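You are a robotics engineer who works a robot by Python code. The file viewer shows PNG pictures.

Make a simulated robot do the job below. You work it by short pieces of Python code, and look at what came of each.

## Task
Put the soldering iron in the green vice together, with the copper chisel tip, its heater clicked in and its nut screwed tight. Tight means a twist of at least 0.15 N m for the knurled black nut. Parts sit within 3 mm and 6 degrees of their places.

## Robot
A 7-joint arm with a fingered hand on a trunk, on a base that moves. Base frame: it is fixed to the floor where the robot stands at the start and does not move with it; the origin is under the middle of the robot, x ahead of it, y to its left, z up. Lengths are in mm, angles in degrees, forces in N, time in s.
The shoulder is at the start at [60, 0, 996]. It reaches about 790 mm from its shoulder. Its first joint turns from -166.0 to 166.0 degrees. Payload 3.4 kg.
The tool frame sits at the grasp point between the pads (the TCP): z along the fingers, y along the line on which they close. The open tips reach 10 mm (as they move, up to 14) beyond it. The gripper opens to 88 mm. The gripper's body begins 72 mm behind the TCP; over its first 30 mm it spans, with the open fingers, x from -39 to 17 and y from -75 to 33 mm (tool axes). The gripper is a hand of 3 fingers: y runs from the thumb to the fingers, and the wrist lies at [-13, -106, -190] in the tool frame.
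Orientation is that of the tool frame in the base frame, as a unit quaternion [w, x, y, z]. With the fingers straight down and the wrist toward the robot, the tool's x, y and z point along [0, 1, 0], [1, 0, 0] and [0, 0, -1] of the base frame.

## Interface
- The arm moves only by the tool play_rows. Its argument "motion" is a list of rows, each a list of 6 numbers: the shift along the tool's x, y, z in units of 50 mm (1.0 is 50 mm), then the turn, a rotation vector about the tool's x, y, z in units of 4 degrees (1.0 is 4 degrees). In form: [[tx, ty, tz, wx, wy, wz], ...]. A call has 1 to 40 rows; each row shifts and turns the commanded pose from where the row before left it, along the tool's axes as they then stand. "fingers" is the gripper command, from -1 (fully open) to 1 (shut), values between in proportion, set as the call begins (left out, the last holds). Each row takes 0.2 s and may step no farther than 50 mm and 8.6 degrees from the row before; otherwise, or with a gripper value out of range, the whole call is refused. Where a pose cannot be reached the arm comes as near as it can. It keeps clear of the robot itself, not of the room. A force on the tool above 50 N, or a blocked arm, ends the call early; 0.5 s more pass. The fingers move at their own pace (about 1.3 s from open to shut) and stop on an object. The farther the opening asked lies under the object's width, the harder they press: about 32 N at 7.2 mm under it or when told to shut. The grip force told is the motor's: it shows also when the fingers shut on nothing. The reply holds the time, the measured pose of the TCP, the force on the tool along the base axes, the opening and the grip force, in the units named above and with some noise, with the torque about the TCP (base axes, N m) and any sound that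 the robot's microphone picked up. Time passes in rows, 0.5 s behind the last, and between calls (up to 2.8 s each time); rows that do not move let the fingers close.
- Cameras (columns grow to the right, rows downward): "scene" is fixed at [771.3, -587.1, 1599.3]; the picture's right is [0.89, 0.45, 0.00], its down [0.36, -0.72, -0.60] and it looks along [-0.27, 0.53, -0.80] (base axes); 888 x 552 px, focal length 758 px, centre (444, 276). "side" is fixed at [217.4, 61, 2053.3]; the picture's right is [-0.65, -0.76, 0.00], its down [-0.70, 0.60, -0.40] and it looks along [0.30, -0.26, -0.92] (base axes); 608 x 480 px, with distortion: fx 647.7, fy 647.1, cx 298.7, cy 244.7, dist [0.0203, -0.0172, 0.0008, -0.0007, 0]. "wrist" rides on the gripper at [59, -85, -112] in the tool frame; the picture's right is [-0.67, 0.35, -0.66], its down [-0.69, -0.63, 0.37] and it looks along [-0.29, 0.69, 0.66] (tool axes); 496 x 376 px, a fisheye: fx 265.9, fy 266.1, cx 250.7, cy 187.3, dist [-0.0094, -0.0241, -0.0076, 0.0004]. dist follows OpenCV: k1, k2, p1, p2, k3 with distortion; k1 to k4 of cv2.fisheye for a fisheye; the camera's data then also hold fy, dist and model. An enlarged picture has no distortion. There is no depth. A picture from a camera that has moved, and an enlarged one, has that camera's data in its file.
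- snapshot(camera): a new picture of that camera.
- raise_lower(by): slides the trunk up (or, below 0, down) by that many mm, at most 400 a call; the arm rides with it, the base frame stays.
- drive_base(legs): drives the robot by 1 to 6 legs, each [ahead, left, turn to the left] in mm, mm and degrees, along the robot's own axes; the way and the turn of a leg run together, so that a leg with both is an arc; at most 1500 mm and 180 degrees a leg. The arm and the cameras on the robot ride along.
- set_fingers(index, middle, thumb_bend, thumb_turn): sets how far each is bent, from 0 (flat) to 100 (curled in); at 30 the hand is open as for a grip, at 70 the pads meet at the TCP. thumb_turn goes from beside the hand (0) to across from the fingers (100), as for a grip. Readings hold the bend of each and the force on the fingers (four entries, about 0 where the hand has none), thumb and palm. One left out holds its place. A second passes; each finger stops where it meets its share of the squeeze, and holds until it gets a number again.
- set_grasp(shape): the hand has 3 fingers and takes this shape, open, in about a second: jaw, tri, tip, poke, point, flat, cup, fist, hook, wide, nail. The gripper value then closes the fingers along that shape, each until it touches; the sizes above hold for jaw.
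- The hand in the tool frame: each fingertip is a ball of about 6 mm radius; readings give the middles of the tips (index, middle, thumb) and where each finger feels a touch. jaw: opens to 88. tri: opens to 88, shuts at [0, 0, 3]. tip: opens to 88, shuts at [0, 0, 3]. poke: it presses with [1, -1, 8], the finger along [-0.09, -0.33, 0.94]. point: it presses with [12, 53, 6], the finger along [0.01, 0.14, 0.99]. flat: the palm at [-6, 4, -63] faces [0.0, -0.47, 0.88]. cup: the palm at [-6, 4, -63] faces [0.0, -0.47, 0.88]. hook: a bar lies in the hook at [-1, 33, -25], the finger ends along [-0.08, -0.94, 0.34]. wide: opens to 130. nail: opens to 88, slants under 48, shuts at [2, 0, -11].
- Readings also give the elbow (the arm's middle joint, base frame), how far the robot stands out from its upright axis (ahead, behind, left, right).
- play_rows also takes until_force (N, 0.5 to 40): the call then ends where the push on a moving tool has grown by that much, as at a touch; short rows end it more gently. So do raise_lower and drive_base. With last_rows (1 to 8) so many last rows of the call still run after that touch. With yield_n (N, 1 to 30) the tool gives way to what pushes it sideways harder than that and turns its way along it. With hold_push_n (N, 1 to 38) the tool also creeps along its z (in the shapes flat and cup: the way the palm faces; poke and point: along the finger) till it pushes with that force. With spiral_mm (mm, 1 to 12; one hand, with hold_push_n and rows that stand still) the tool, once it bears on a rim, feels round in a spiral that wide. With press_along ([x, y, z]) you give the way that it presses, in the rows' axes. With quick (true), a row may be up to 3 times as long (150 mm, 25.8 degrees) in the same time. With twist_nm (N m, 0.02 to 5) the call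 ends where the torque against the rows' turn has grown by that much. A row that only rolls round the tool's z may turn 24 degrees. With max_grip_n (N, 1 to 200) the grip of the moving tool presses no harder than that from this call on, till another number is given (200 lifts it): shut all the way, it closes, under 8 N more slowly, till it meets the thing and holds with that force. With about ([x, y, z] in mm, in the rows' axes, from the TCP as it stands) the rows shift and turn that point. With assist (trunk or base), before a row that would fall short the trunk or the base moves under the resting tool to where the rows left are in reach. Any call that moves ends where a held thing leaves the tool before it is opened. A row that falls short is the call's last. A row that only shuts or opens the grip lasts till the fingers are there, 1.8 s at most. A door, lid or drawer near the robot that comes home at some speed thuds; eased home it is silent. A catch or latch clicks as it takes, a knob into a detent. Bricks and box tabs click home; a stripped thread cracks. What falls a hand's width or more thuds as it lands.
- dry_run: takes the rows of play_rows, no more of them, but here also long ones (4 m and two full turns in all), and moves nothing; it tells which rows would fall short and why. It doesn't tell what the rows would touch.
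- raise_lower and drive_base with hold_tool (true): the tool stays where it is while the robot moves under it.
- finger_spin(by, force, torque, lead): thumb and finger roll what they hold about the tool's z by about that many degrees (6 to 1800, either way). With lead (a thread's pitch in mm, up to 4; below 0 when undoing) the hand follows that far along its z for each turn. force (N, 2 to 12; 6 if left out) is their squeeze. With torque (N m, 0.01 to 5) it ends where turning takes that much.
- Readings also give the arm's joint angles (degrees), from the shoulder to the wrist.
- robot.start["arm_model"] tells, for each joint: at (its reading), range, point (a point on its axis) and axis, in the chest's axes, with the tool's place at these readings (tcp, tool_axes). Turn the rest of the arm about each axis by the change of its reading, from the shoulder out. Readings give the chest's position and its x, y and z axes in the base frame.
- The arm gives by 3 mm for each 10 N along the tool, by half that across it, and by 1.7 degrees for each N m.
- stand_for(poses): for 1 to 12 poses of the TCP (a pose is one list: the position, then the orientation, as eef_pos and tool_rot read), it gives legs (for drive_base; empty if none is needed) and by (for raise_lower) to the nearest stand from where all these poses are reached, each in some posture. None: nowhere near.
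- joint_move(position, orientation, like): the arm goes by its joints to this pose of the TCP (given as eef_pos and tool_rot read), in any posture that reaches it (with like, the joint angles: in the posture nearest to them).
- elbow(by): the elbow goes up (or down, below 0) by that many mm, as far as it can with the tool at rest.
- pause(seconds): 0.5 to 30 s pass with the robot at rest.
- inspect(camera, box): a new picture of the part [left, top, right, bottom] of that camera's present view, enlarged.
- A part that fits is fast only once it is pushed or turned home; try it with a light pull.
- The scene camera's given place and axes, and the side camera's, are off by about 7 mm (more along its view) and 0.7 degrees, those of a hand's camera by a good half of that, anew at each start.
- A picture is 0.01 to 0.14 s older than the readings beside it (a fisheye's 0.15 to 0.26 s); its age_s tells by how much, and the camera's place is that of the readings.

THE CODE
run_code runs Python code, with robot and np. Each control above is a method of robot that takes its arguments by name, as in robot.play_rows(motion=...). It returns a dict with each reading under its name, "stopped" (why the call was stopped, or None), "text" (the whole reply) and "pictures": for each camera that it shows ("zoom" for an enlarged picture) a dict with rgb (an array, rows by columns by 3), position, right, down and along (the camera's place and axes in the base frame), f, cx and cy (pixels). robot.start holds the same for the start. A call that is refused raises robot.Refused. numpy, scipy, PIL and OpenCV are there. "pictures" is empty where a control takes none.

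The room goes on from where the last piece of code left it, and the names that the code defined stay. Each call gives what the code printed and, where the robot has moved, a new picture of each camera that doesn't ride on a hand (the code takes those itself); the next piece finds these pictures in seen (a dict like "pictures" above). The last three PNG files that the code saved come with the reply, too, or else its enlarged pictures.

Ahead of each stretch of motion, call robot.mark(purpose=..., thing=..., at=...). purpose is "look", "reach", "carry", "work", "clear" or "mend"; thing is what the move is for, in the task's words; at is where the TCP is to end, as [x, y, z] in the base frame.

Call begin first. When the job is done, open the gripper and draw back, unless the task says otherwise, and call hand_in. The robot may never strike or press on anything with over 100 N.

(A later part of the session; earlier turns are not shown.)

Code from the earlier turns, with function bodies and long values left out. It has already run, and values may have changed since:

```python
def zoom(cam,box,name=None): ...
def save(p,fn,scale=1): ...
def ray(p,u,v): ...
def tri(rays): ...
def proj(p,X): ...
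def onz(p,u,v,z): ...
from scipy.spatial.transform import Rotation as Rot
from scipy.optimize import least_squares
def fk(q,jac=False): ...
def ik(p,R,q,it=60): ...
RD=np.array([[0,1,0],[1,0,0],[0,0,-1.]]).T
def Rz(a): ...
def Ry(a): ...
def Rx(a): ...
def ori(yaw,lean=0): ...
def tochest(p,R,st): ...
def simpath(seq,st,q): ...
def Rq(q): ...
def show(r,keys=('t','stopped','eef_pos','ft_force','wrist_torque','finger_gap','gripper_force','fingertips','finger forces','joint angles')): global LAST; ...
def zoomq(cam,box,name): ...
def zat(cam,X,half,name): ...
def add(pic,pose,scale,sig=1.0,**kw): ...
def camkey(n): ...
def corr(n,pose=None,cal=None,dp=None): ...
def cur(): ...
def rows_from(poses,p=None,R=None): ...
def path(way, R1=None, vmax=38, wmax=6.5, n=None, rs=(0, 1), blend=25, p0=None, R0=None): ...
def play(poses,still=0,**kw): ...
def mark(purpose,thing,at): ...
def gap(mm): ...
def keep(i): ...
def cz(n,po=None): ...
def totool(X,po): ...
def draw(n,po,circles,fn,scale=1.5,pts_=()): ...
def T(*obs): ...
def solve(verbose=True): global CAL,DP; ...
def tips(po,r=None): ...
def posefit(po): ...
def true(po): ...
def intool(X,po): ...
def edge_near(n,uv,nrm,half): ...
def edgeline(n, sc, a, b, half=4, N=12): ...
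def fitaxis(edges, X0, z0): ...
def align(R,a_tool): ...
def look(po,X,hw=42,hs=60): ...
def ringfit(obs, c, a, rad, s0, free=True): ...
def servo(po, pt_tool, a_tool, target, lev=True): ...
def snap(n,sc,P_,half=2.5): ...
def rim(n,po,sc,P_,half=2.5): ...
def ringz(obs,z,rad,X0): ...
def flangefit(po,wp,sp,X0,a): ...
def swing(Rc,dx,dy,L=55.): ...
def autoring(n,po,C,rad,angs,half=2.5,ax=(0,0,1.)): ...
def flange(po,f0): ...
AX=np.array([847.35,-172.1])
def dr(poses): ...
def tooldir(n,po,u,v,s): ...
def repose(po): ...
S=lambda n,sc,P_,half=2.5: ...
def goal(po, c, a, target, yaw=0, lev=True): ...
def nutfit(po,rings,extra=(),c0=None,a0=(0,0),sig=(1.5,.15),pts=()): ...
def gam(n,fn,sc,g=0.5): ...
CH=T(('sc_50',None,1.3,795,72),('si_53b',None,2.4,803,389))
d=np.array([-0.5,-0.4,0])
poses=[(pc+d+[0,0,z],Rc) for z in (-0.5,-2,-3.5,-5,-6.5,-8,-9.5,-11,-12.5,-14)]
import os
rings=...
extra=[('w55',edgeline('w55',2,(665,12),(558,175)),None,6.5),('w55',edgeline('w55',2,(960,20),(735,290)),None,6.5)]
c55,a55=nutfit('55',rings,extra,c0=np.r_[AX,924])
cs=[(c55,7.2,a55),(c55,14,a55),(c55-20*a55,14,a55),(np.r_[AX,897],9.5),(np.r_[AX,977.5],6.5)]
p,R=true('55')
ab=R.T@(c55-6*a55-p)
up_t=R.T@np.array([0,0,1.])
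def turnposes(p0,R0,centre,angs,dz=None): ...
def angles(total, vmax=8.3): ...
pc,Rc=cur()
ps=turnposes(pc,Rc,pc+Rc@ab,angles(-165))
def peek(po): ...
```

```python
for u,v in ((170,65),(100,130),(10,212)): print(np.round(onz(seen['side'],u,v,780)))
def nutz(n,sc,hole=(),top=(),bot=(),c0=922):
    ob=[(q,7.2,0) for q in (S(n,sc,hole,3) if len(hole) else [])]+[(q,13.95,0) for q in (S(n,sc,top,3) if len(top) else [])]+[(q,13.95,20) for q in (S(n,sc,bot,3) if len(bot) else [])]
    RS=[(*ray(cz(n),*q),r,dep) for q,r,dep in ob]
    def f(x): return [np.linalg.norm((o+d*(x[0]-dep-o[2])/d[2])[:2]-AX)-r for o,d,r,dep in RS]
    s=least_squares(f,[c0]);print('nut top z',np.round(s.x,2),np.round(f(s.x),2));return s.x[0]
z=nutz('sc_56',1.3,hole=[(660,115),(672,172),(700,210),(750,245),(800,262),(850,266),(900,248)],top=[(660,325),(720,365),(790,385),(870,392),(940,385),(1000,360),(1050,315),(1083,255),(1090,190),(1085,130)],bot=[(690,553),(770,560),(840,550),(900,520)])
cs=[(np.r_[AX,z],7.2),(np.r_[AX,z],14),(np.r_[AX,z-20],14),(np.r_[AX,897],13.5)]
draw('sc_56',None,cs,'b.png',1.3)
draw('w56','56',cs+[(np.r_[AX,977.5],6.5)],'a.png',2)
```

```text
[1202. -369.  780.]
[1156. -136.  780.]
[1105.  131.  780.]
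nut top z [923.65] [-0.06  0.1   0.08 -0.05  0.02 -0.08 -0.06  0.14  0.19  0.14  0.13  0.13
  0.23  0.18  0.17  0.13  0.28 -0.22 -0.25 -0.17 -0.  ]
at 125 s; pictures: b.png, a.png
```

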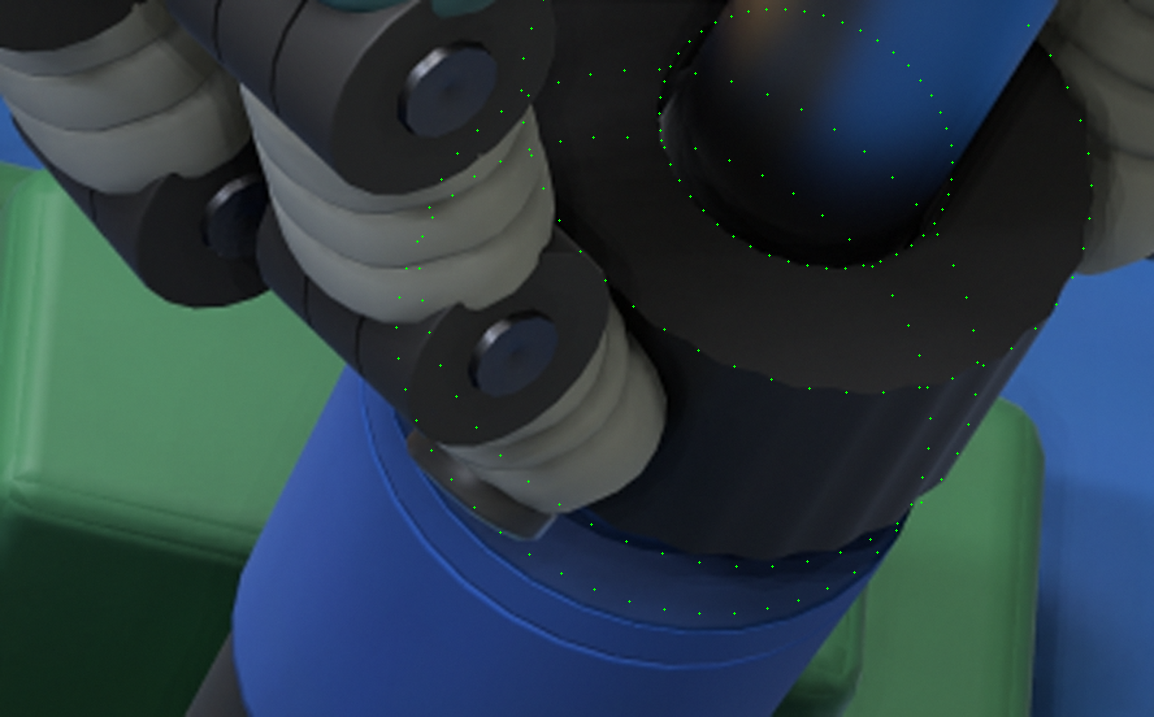

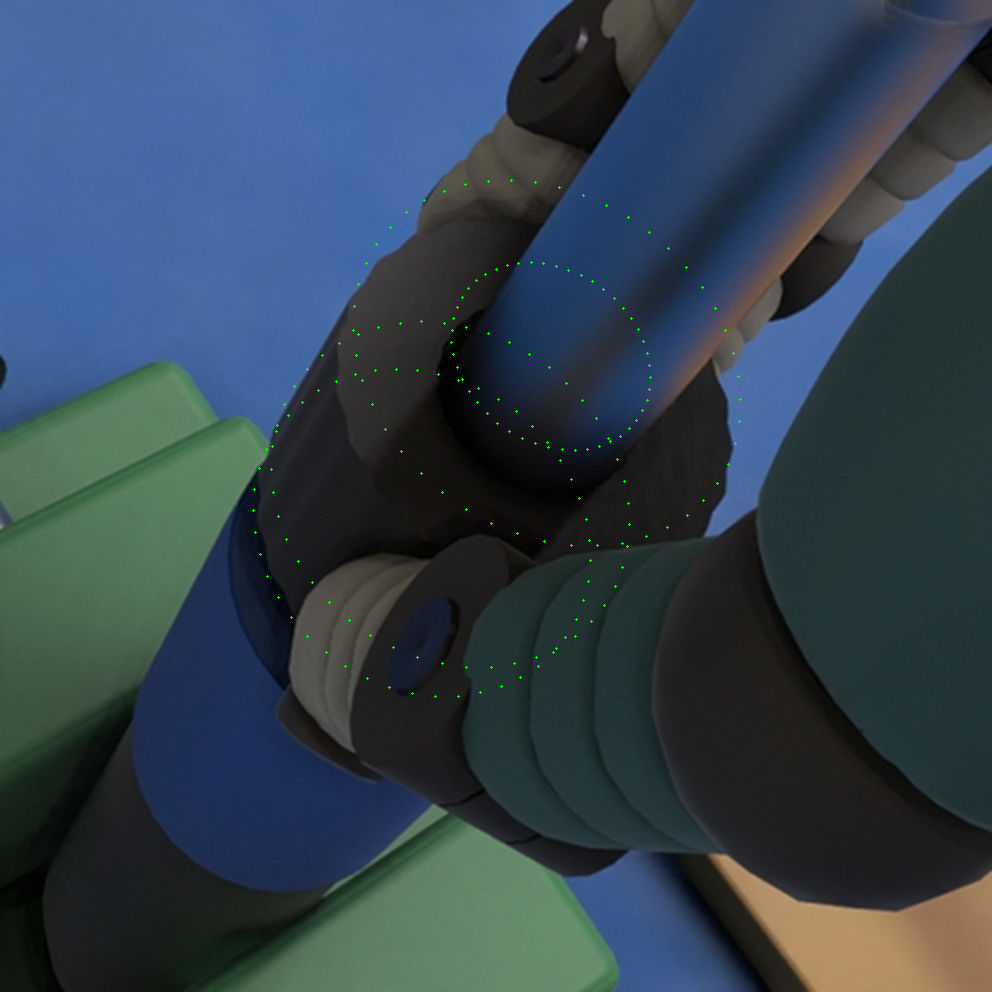

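```python
A3=np.r_[AX,0]
def gpose(yaw,z,lean=27,u=1.0,y=-1.9):
    R=ori(yaw,lean);h=Rz(yaw)@RD   # h columns: level x, y
    return np.r_[(A3-h[:,0]*u-h[:,1]*y)[:2],z],R
p55,R55=true('55')
NOM=turnposes(p55,R55,p55+R55@ab,[-165])[0];NOM=(np.r_[NOM[0][:2],916.9],NOM[1])
print(NOM[0],gpose(-140,917)[0])
def back(y0,y1,z1,lean=27,open_mm=34):
    global NOM
    p0,R0=NOM;g0,G0=gpose(y0,p0[2],lean)
    dp=p0-g0;dR=Rot.from_matrix(G0.T@R0).as_rotvec()
    A=angles(y1-y0,8.2);ps=[(p0,R0)]
    for t in A:
        s=t/(y1-y0);k=1-np.clip(s*2,0,1)
        g,G=gpose(y0+t,p0[2]+(z1-p0[2])*s,lean);ps.append((g+dp*k,G@Rot.from_rotvec(dR*k).as_matrix()))
    mark('reach','nut',ps[-1][0])
    r=robot.play_rows(motion=rows_from(ps,p0,R0),fingers=gap(open_mm));NOM=ps[-1];show(r,('t','stopped','eef_pos','ft_force','finger_gap','finger forces'));return r
def fwd(y0,y1,grip=10,tw=0.15,push=2,lean=27,vmax=8.3,pitch=0):
    global NOM
    p0,R0=NOM
    ps=[(p0,R0)]+[gpose(y0+t,p0[2]+pitch*t/360,lean) for t in angles(y1-y0,vmax)]
    mark('work','nut',ps[-1][0])
    kw=dict(hold_push_n=push,press_along=(R0.T@[0,0,-1.]).tolist()) if push else {}
    r=robot.play_rows(motion=rows_from(ps,p0,R0),fingers=1,max_grip_n=grip,twist_nm=tw,**kw);NOM=ps[-1];show(r);return r
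r=back(-140,35,917.3)
if r['stopped'] is None:
    keep('57');zat('wrist',np.r_[AX,918],55,'w57');repose('57');gam('w57','a.png',2,.65)
    zat('side',np.r_[AX,918],22,'si_57');gam('si_57','c.png',1.8,.65)
```

```text
[ 845.93676193 -173.31993433  916.9       ] [ 845.25172795 -172.55525202  917.        ]
{'t': 131.3, 'stopped': None, 'eef_pos': [848.5, -170.2, 915.7], 'ft_force': [0.9, 0.6, 0.3], 'finger_gap': 32.5, 'finger forces': [0.0, 0.1, 0.0, 0.1, 0.0, 0.0]}
  rot vs down (deg): [35.26  0.34 27.33]
  | joints allow a turn about the tool's z of: [110.0, -10.0]
57 pose from picture [ 850.  -169.7  916.5] reading [ 848.5 -170.2  915.7]
at 131 s; pictures: scene, side, a.png, c.png
```

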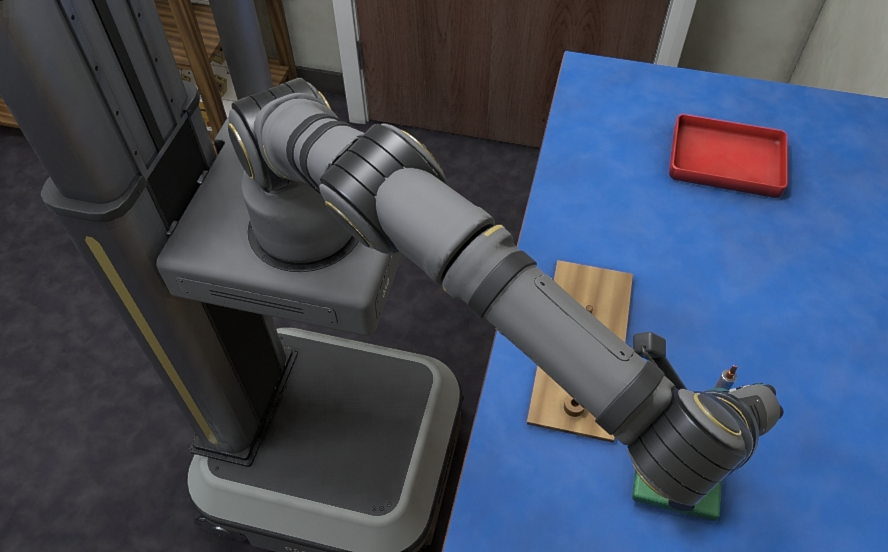

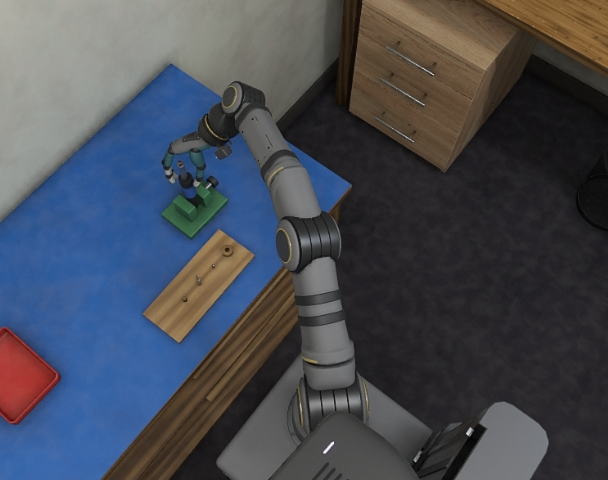

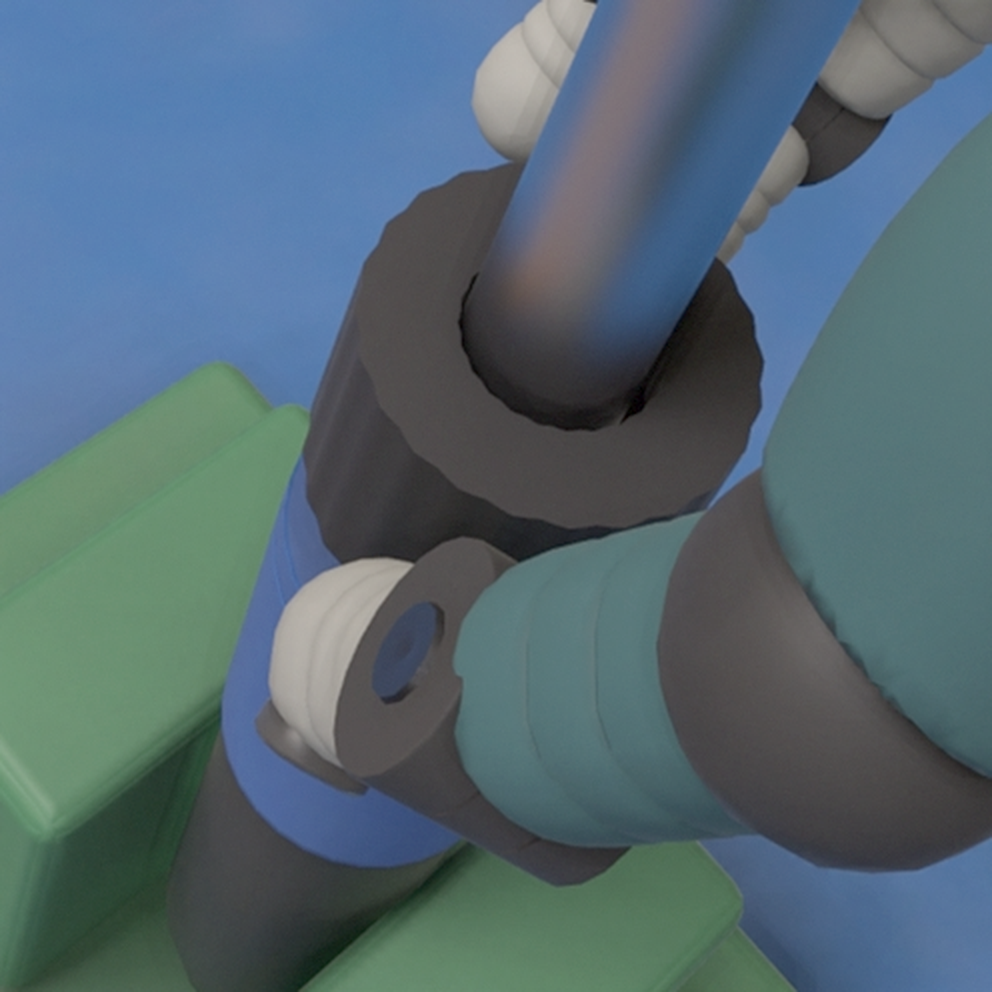

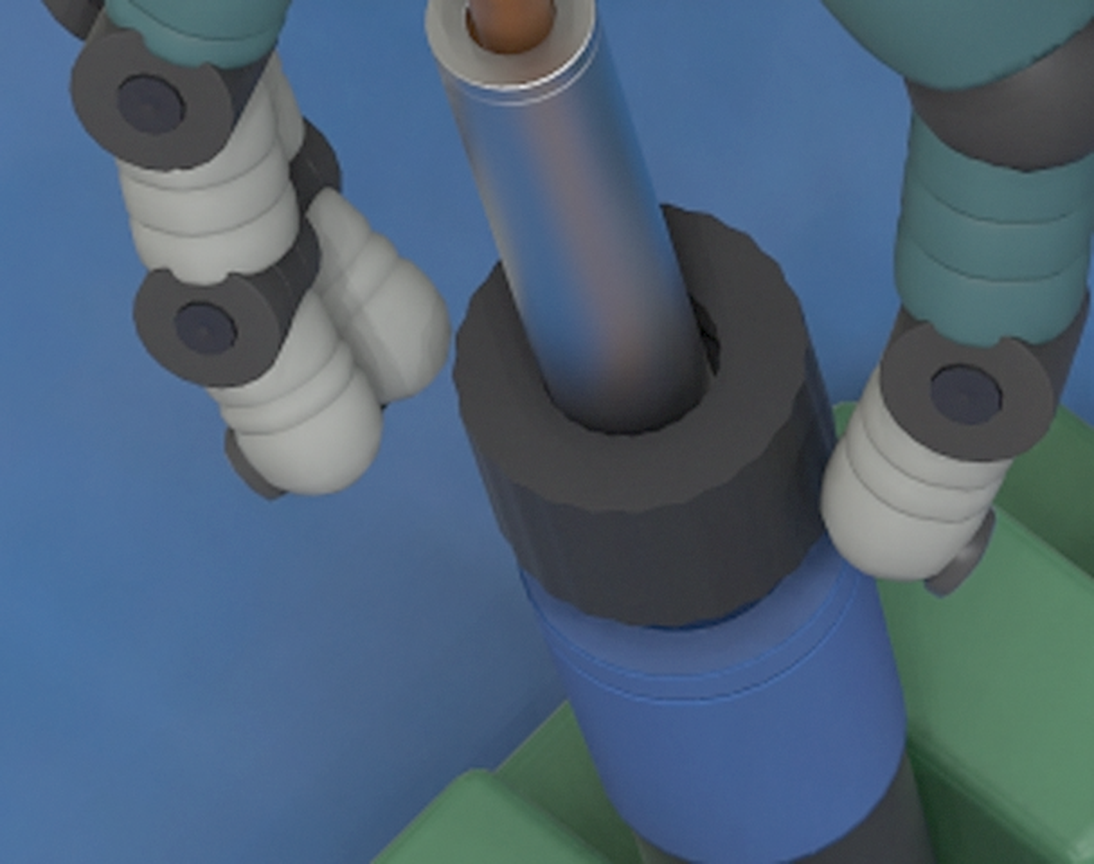

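```python
rings=[('w57',S('w57',2,[(461,318),(465,292),(474,275),(470,355),(492,392),(525,417),(562,430),(600,428),(630,416)]),7.2,0),
('w57',S('w57',2,[(387,223),(418,193),(460,173),(505,164),(732,272),(752,312),(764,360),(761,410),(745,455),(610,527),(560,526),(510,515),(460,487)]),13.95,0),
('w57',S('w57',2,[(304,460),(308,500),(322,542)]),13.95,20),
('si_57',S('si_57',1.8,[(552,398),(572,420),(600,432),(637,435),(675,421),(703,395),(718,360),(714,330)],2.5),7.2,0),
('si_57',S('si_57',1.8,[(460,325),(485,282),(678,206),(720,222),(762,250),(795,295),(453,372)],3),13.95,0),
('si_57',S('si_57',1.8,[(522,568),(555,598),(595,617),(635,625),(770,590),(805,558)],3),13.95,20)]
extra=[('w57',edgeline('w57',2,(590,15),(528,155)),None,6.5),('w57',edgeline('w57',2,(850,15),(725,245)),None,6.5)]
c57,a57=nutfit('57',rings,extra,c0=np.r_[AX,924])
p,R=true('57');print('true',p,'nominal',NOM[0],'in tool',R.T@(c57-p),R.T@a57)
print('hand off nominal',p-NOM[0],np.degrees(Rot.from_matrix(R@NOM[1].T).as_rotvec()))
```

```text
nut top [ 847.57 -172.43  923.12] +- [0.11 0.05 0.21] tilt [-1.1 -0.3] +- [0.3 0.3] dp [-0.61  0.38 -1.65  0.08  0.01 -0.  ]
  res [(-0.02, 0.07), (0.06, 0.07), (0.03, 0.04), (0.01, 0.05), (-0.03, 0.1), (-0.03, 0.12), (-0.06, 0.01), (-0.07, 0.02)]
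true [ 849.34629396 -169.27894189  914.86382941] nominal [ 849.47996532 -171.82935682  917.3       ] in tool [ 2.41769992 -3.31672793 -8.02711265] [ 0.46668228 -0.02365819 -0.88410856]
hand off nominal [-0.13367136  2.55041492 -2.43617059] [0.16017759 0.48030124 0.26209197]
at 131 s; pictures: none, as the robot has not moved
```

```python
def fwd(y0,y1,z0,grip=10,tw=0.15,lean=27,vmax=8.3,pitch=1.75):
    global NOM
    p0,R0=NOM;g=gpose(y0,z0,lean)
    ps=[g,g,g]+[gpose(y0+t,z0+pitch*t/360,lean) for t in angles(y1-y0,vmax)]
    mark('work','nut',ps[-1][0])
    r=robot.play_rows(motion=rows_from(ps,p0,R0),fingers=1,max_grip_n=grip,twist_nm=tw);NOM=ps[-1];show(r);return r
NOM=(NOM[0]+[0,1.8,-2.2],NOM[1])
r=fwd(35,-140,917.0)
peek('58')
```

```text
{'t': 137.6, 'stopped': None, 'eef_pos': [845.1, -170.5, 917.6], 'ft_force': [2.6, 0.9, 1.2], 'wrist_torque': [0.01, -0.01, 0.02], 'finger_gap': 19.1, 'gripper_force': 9.9, 'fingertips': [[6.7, 15.0, 3.6], [-7.8, 14.9, 3.0], [-0.3, -19.3, 2.8]], 'finger forces': [5.6, 3.5, 0.1, 0.0, 10.1, 0.1], 'joint angles': [-18.5, 72.1, -72.0, 45.5, 20.3, 95.3, 134.9]}
  rot vs down (deg): [-139.92   -0.24   26.9 ]
  | joints allow a turn about the tool's z of: [20.0, -150.0]
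58 pose from picture [ 845.9 -171.3  918.6] reading [ 845.1 -170.5  917.6]
at 138 s; pictures: scene, side, a.png, b.png, c.png
```

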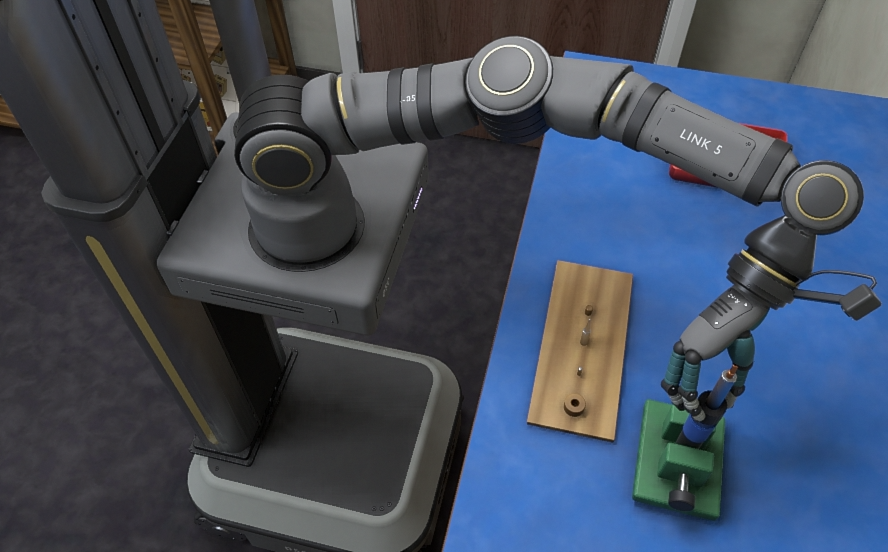

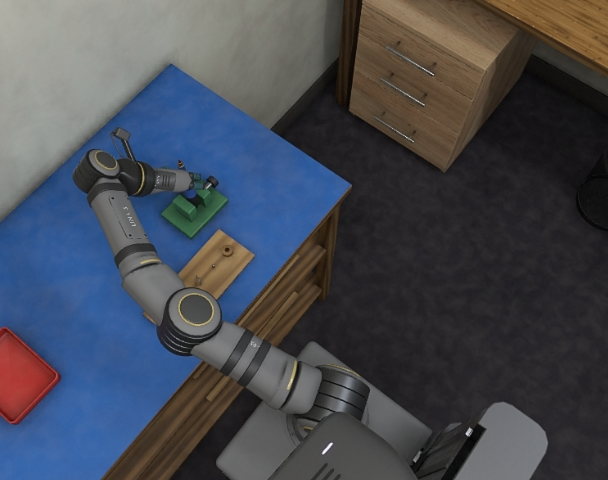

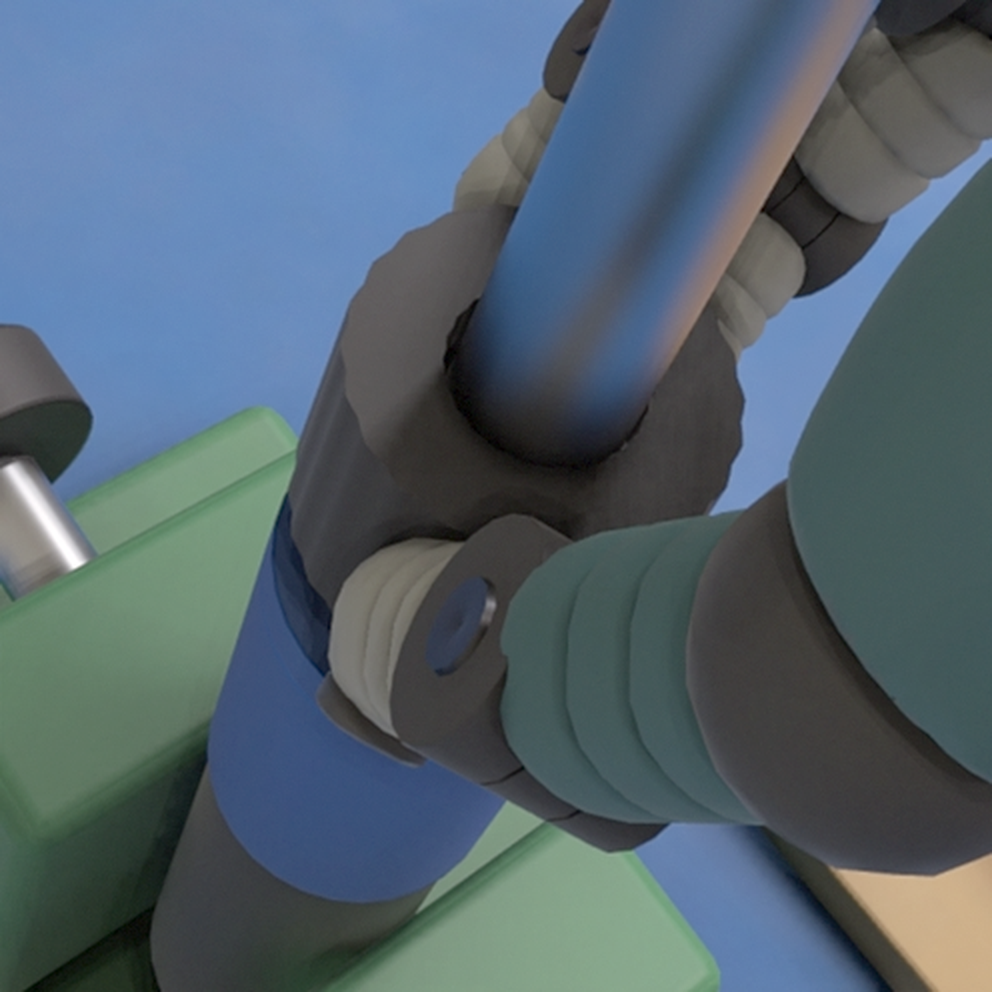

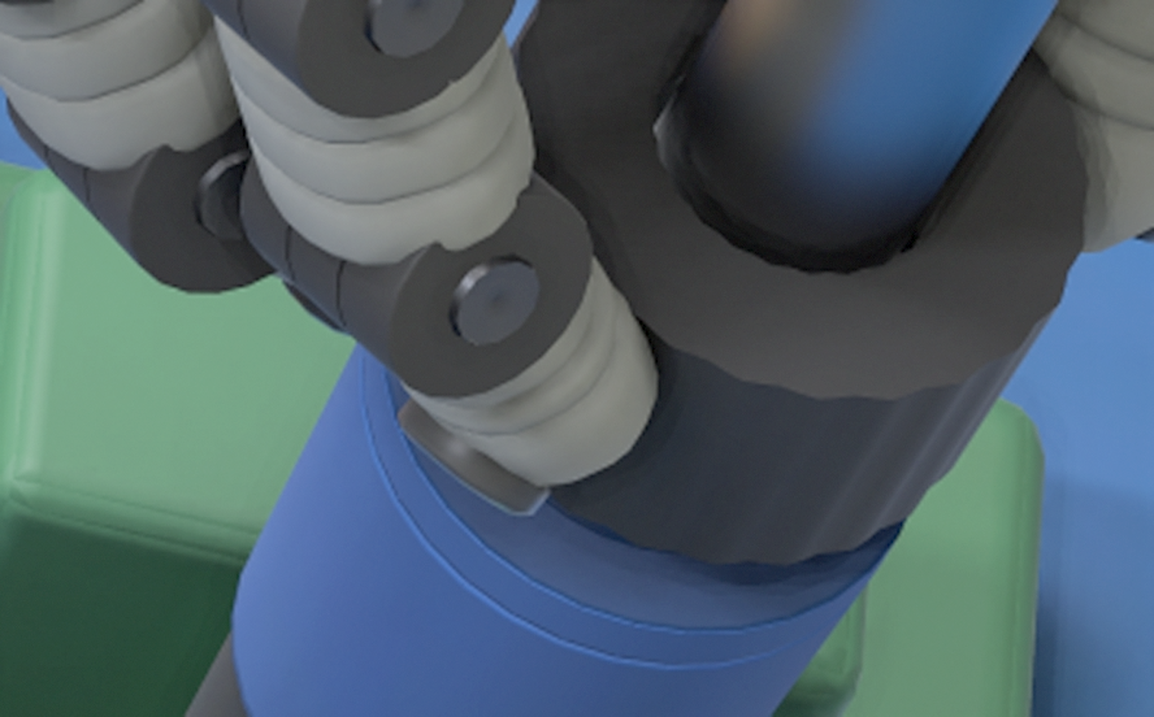

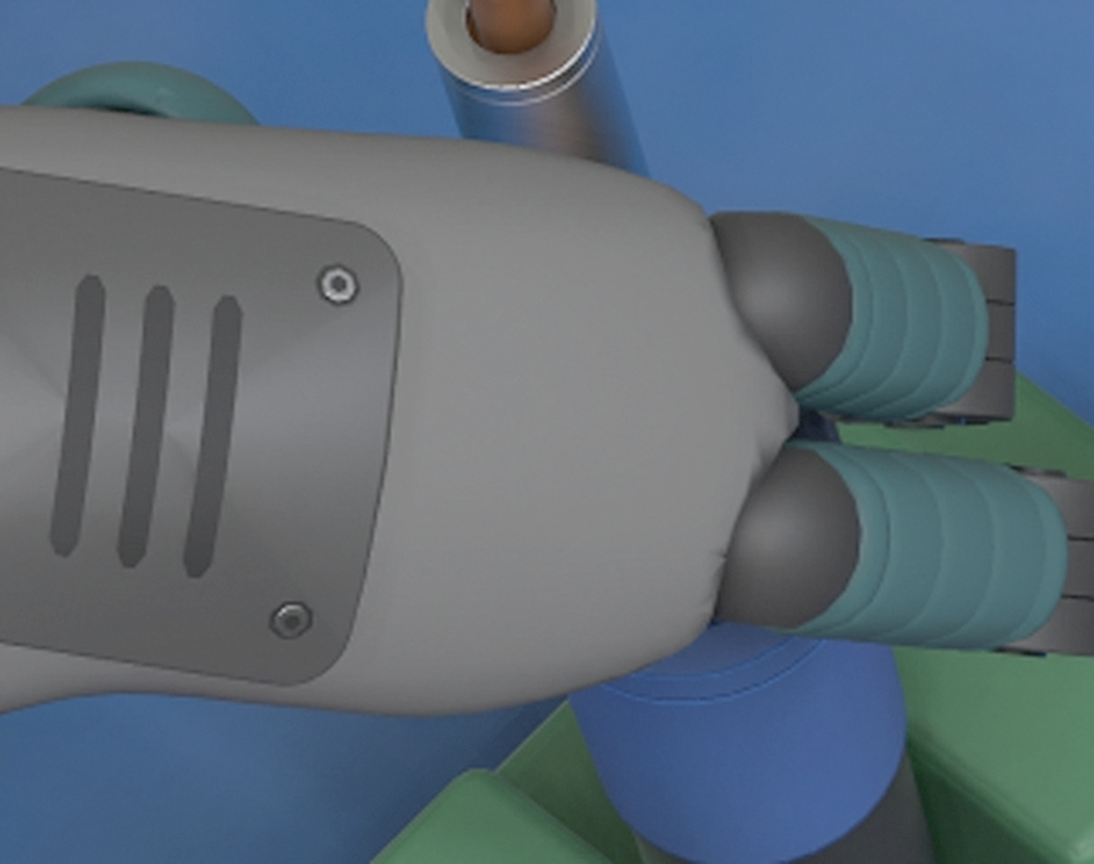

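```python
_g0=gpose
def gpose(yaw,z,lean=27,u=1.0,y=-1.9):
    p,R=_g0(yaw,z,lean,u,y);return p+(35-yaw)/175*np.array([0.6,0.2,-0.6]),R
def autoz(n,z0):
    z=z0
    for it in range(3):
        ob=autoring(n,None,np.r_[AX,z],13.95,np.arange(-125,-15,4),half=4 if it else 7)+autoring(n,None,np.r_[AX,z],7.2,np.arange(-150,-50,8),half=4 if it else 7)
        rad=[13.95]*len(np.arange(-125,-15,4))+[7.2]*len(np.arange(-150,-50,8))
        RS=[ray(cz(n),u,v) for _,_,_,u,v in ob]
        f=lambda x:[np.linalg.norm((o+d*(x[0]-o[2])/d[2])[:2]-AX)-r for (o,d),r in zip(RS,rad)]
        z=least_squares(f,[z],loss='cauchy',f_scale=.15).x[0]
    return round(float(z),2),round(float(np.median(np.abs(f([z])))),2)
print(autoz('sc_56',923.6),autoz('sc_58',923.0))
def fwd(y0,y1,z0,grip=10,tw=0.15,lean=27,vmax=8.3,pitch=1.5):
    global NOM
    p0,R0=NOM
    ps=[(p0,R0)]+[gpose(y0+t,z0+pitch*t/360,lean) for t in angles(y1-y0,vmax)]
    mark('work','nut',ps[-1][0])
    r=robot.play_rows(motion=rows_from(ps,p0,R0),fingers=1,max_grip_n=grip,twist_nm=tw);NOM=ps[-1];show(r,('t','stopped','eef_pos','ft_force','wrist_torque','finger_gap','finger forces'));return r
ZN=autoz('sc_58',923.0)[0];ZG=915.6;K=59
def cycle(**kw):
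    global ZN,ZG,K
    r=back(-140,35,ZG)
    if r['stopped']:return False
    r=fwd(35,-140,ZG,**kw)
    peek(str(K));z,e=autoz('sc_%d'%K,ZN-0.7);print('>>> nut top',z,e,'went',round(ZN-z,2));K+=1
    ZG-=ZN-z;ZN=z
    return r['stopped'] is None and np.hypot(*r['ft_force'][:2])<6
for i in range(2):
    if not cycle():break
```

```text
(923.66, 0.08) (922.95, 0.09)
{'t': 143.9, 'stopped': None, 'eef_pos': [848.0, -171.9, 916.5], 'ft_force': [0.3, -0.2, 0.9], 'finger_gap': 32.9, 'finger forces': [0.0, 0.1, 0.0, 0.0, 0.0, 0.0]}
  rot vs down (deg): [34.95  0.35 26.95]
  | joints allow a turn about the tool's z of: [110.0, -10.0]
{'t': 150.3, 'stopped': None, 'eef_pos': [845.9, -171.9, 917.4], 'ft_force': [0.9, -1.6, 0.5], 'wrist_torque': [0.0, -0.03, 0.03], 'finger_gap': 21.1, 'finger forces': [4.6, 3.1, 0.0, 0.0, 6.5, 0.1]}
  rot vs down (deg): [-139.83   -0.32   27.06]
  | joints allow a turn about the tool's z of: [20.0, -150.0]
59 pose from picture [ 847.  -170.5  917.3] reading [ 845.9 -171.9  917.4]
>>> nut top 922.26 0.07 went 0.69
{'t': 156.7, 'stopped': None, 'eef_pos': [847.8, -169.9, 916.5], 'ft_force': [-0.1, -1.4, -0.9], 'finger_gap': 33.0, 'finger forces': [0.0, 0.0, 0.1, 0.0, 0.0, 0.1]}
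  rot vs down (deg): [34.95  0.35 26.95]
  | joints allow a turn about the tool's z of: [110.0, -10.0]
{'t': 163.0, 'stopped': None, 'eef_pos': [845.9, -171.6, 915.5], 'ft_force': [0.6, -2.7, 0.3], 'wrist_torque': [0.01, 0.0, -0.02], 'finger_gap': 20.5, 'finger forces': [5.8, 4.8, 0.0, 0.0, 8.2, 0.1]}
  rot vs down (deg): [-139.77   -0.27   26.63]
  | joints allow a turn about the tool's z of: [20.0, -150.0]
60 pose from picture [ 847.3 -171.2  915.6] reading [ 845.9 -171.6  915.5]
>>> nut top 921.56 0.09 went 0.7
at 163 s; pictures: scene, side, a.png, b.png, c.png
```

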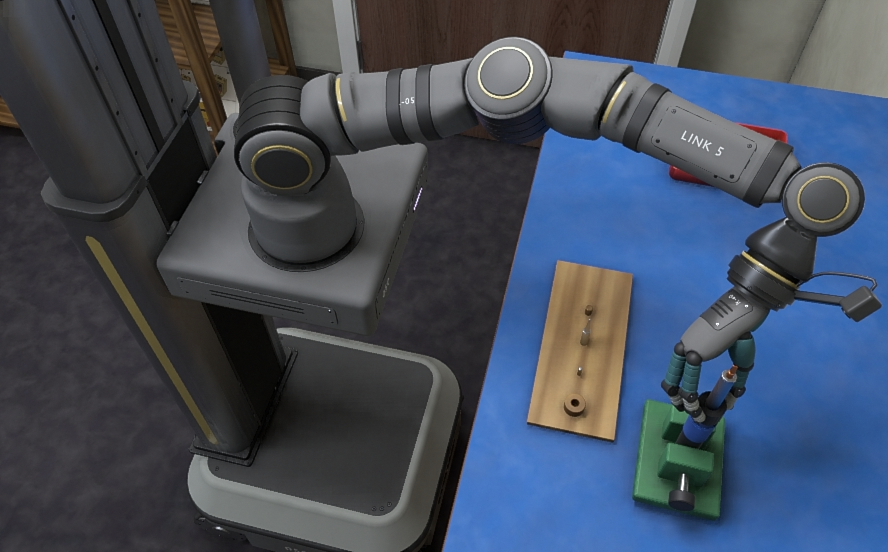

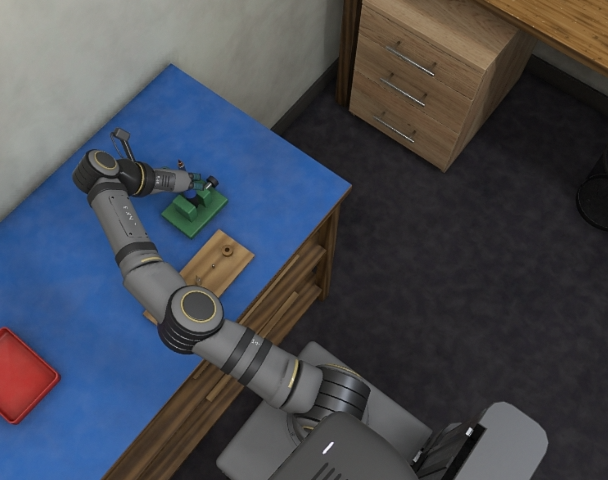

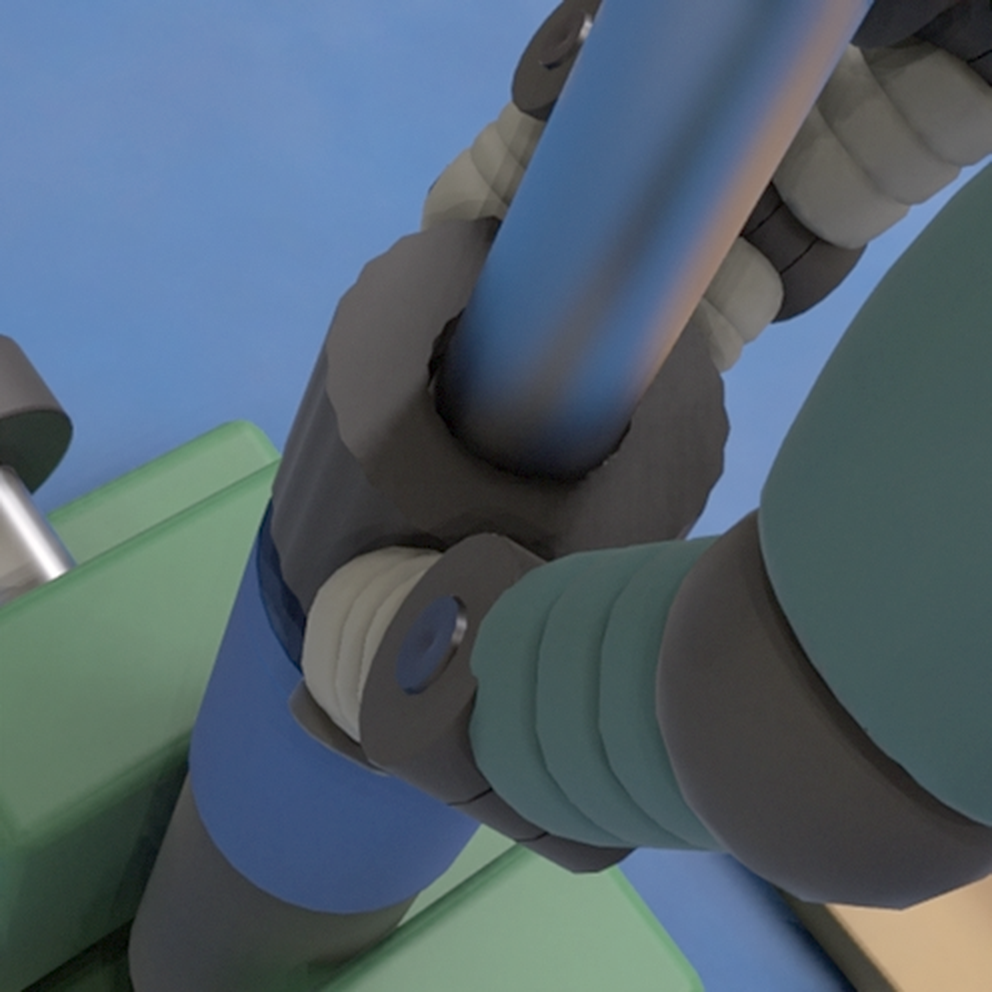

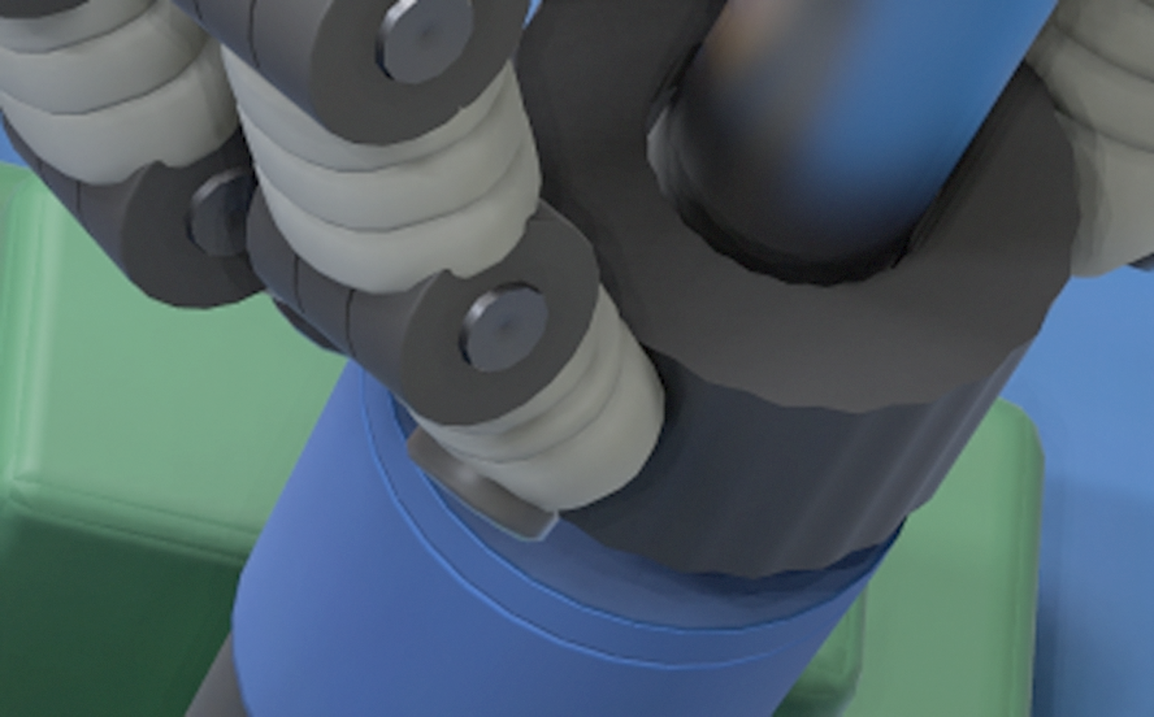

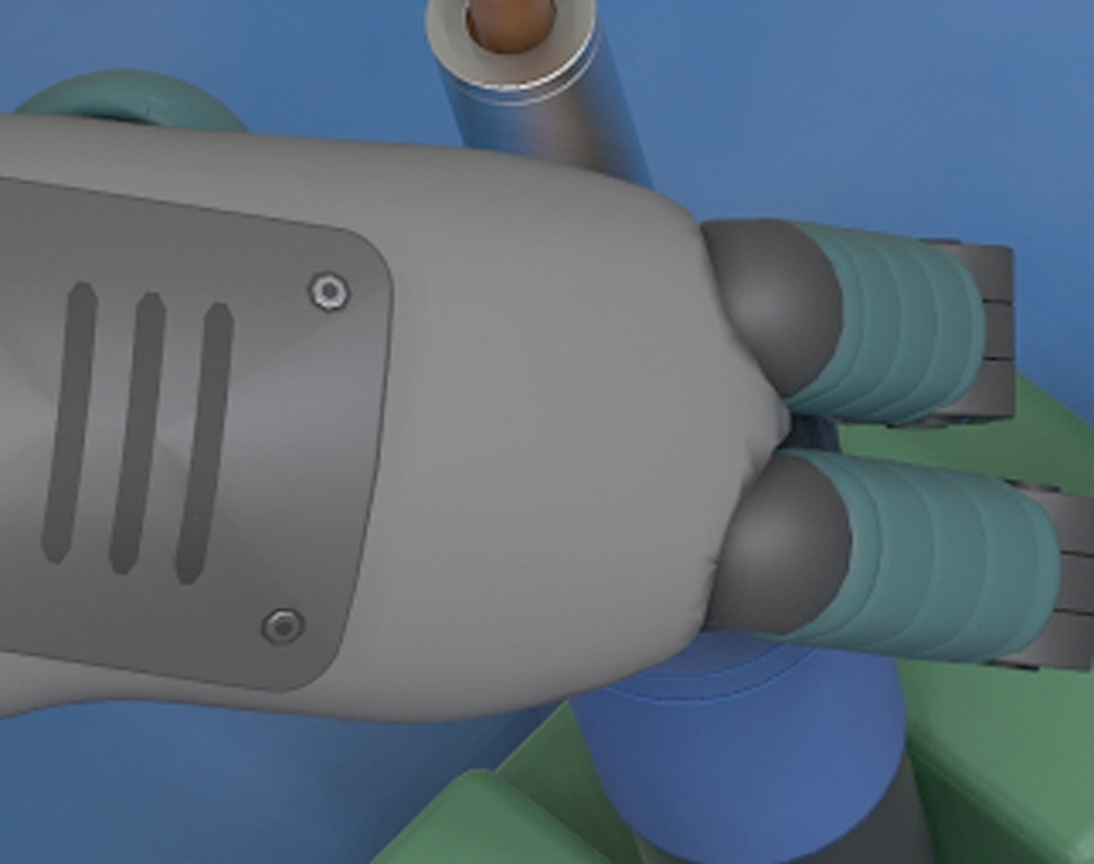

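```python
for i in range(5):
    z0=ZN
    if not cycle() or z0-ZN<0.55:break
```

```text
{'t': 169.5, 'stopped': None, 'eef_pos': [849.6, -170.3, 915.3], 'ft_force': [0.4, -0.8, -0.4], 'finger_gap': 32.8, 'finger forces': [0.0, 0.0, 0.1, 0.0, 0.0, 0.0]}
  rot vs down (deg): [35.14  0.26 27.37]
  | joints allow a turn about the tool's z of: [110.0, -10.0]
{'t': 176.3, 'stopped': None, 'eef_pos': [846.8, -172.1, 916.0], 'ft_force': [-2.5, -4.5, -0.7], 'wrist_torque': [-0.06, 0.02, 0.01], 'finger_gap': 17.5, 'finger forces': [8.0, 7.1, 0.0, 0.0, 8.4, 0.0]}
  rot vs down (deg): [-1.4002e+02 -1.0000e-02  2.7060e+01]
  | joints allow a turn about the tool's z of: [20.0, -150.0]
61 pose from picture [ 846.9 -170.7  915.4] reading [ 846.8 -172.1  916. ]
>>> nut top 920.86 0.06 went 0.7
{'t': 183.6, 'stopped': None, 'eef_pos': [849.6, -169.0, 914.5], 'ft_force': [-0.7, -0.3, 0.4], 'finger_gap': 33.0, 'finger forces': [0.1, 0.0, 0.1, 0.0, 0.2, 0.1]}
  rot vs down (deg): [34.95  0.35 26.95]
  | joints allow a turn about the tool's z of: [110.0, -10.0]
{'t': 190.6, 'stopped': None, 'eef_pos': [848.0, -172.6, 914.1], 'ft_force': [-2.3, -8.5, 0.4], 'wrist_torque': [-0.04, 0.07, 0.0], 'finger_gap': 18.3, 'finger forces': [8.6, 9.0, 0.0, 0.1, 6.8, 0.0]}
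  rot vs down (deg): [-1.400e+02 -1.200e-01  2.684e+01]
  | joints allow a turn about the tool's z of: [10.0, -280.0]
62 pose from picture [ 847.8 -172.9  913.8] reading [ 848.  -172.6  914.1]
>>> nut top 920.59 0.1 went 0.27
at 191 s; pictures: scene, side, a.png, b.png, c.png
```

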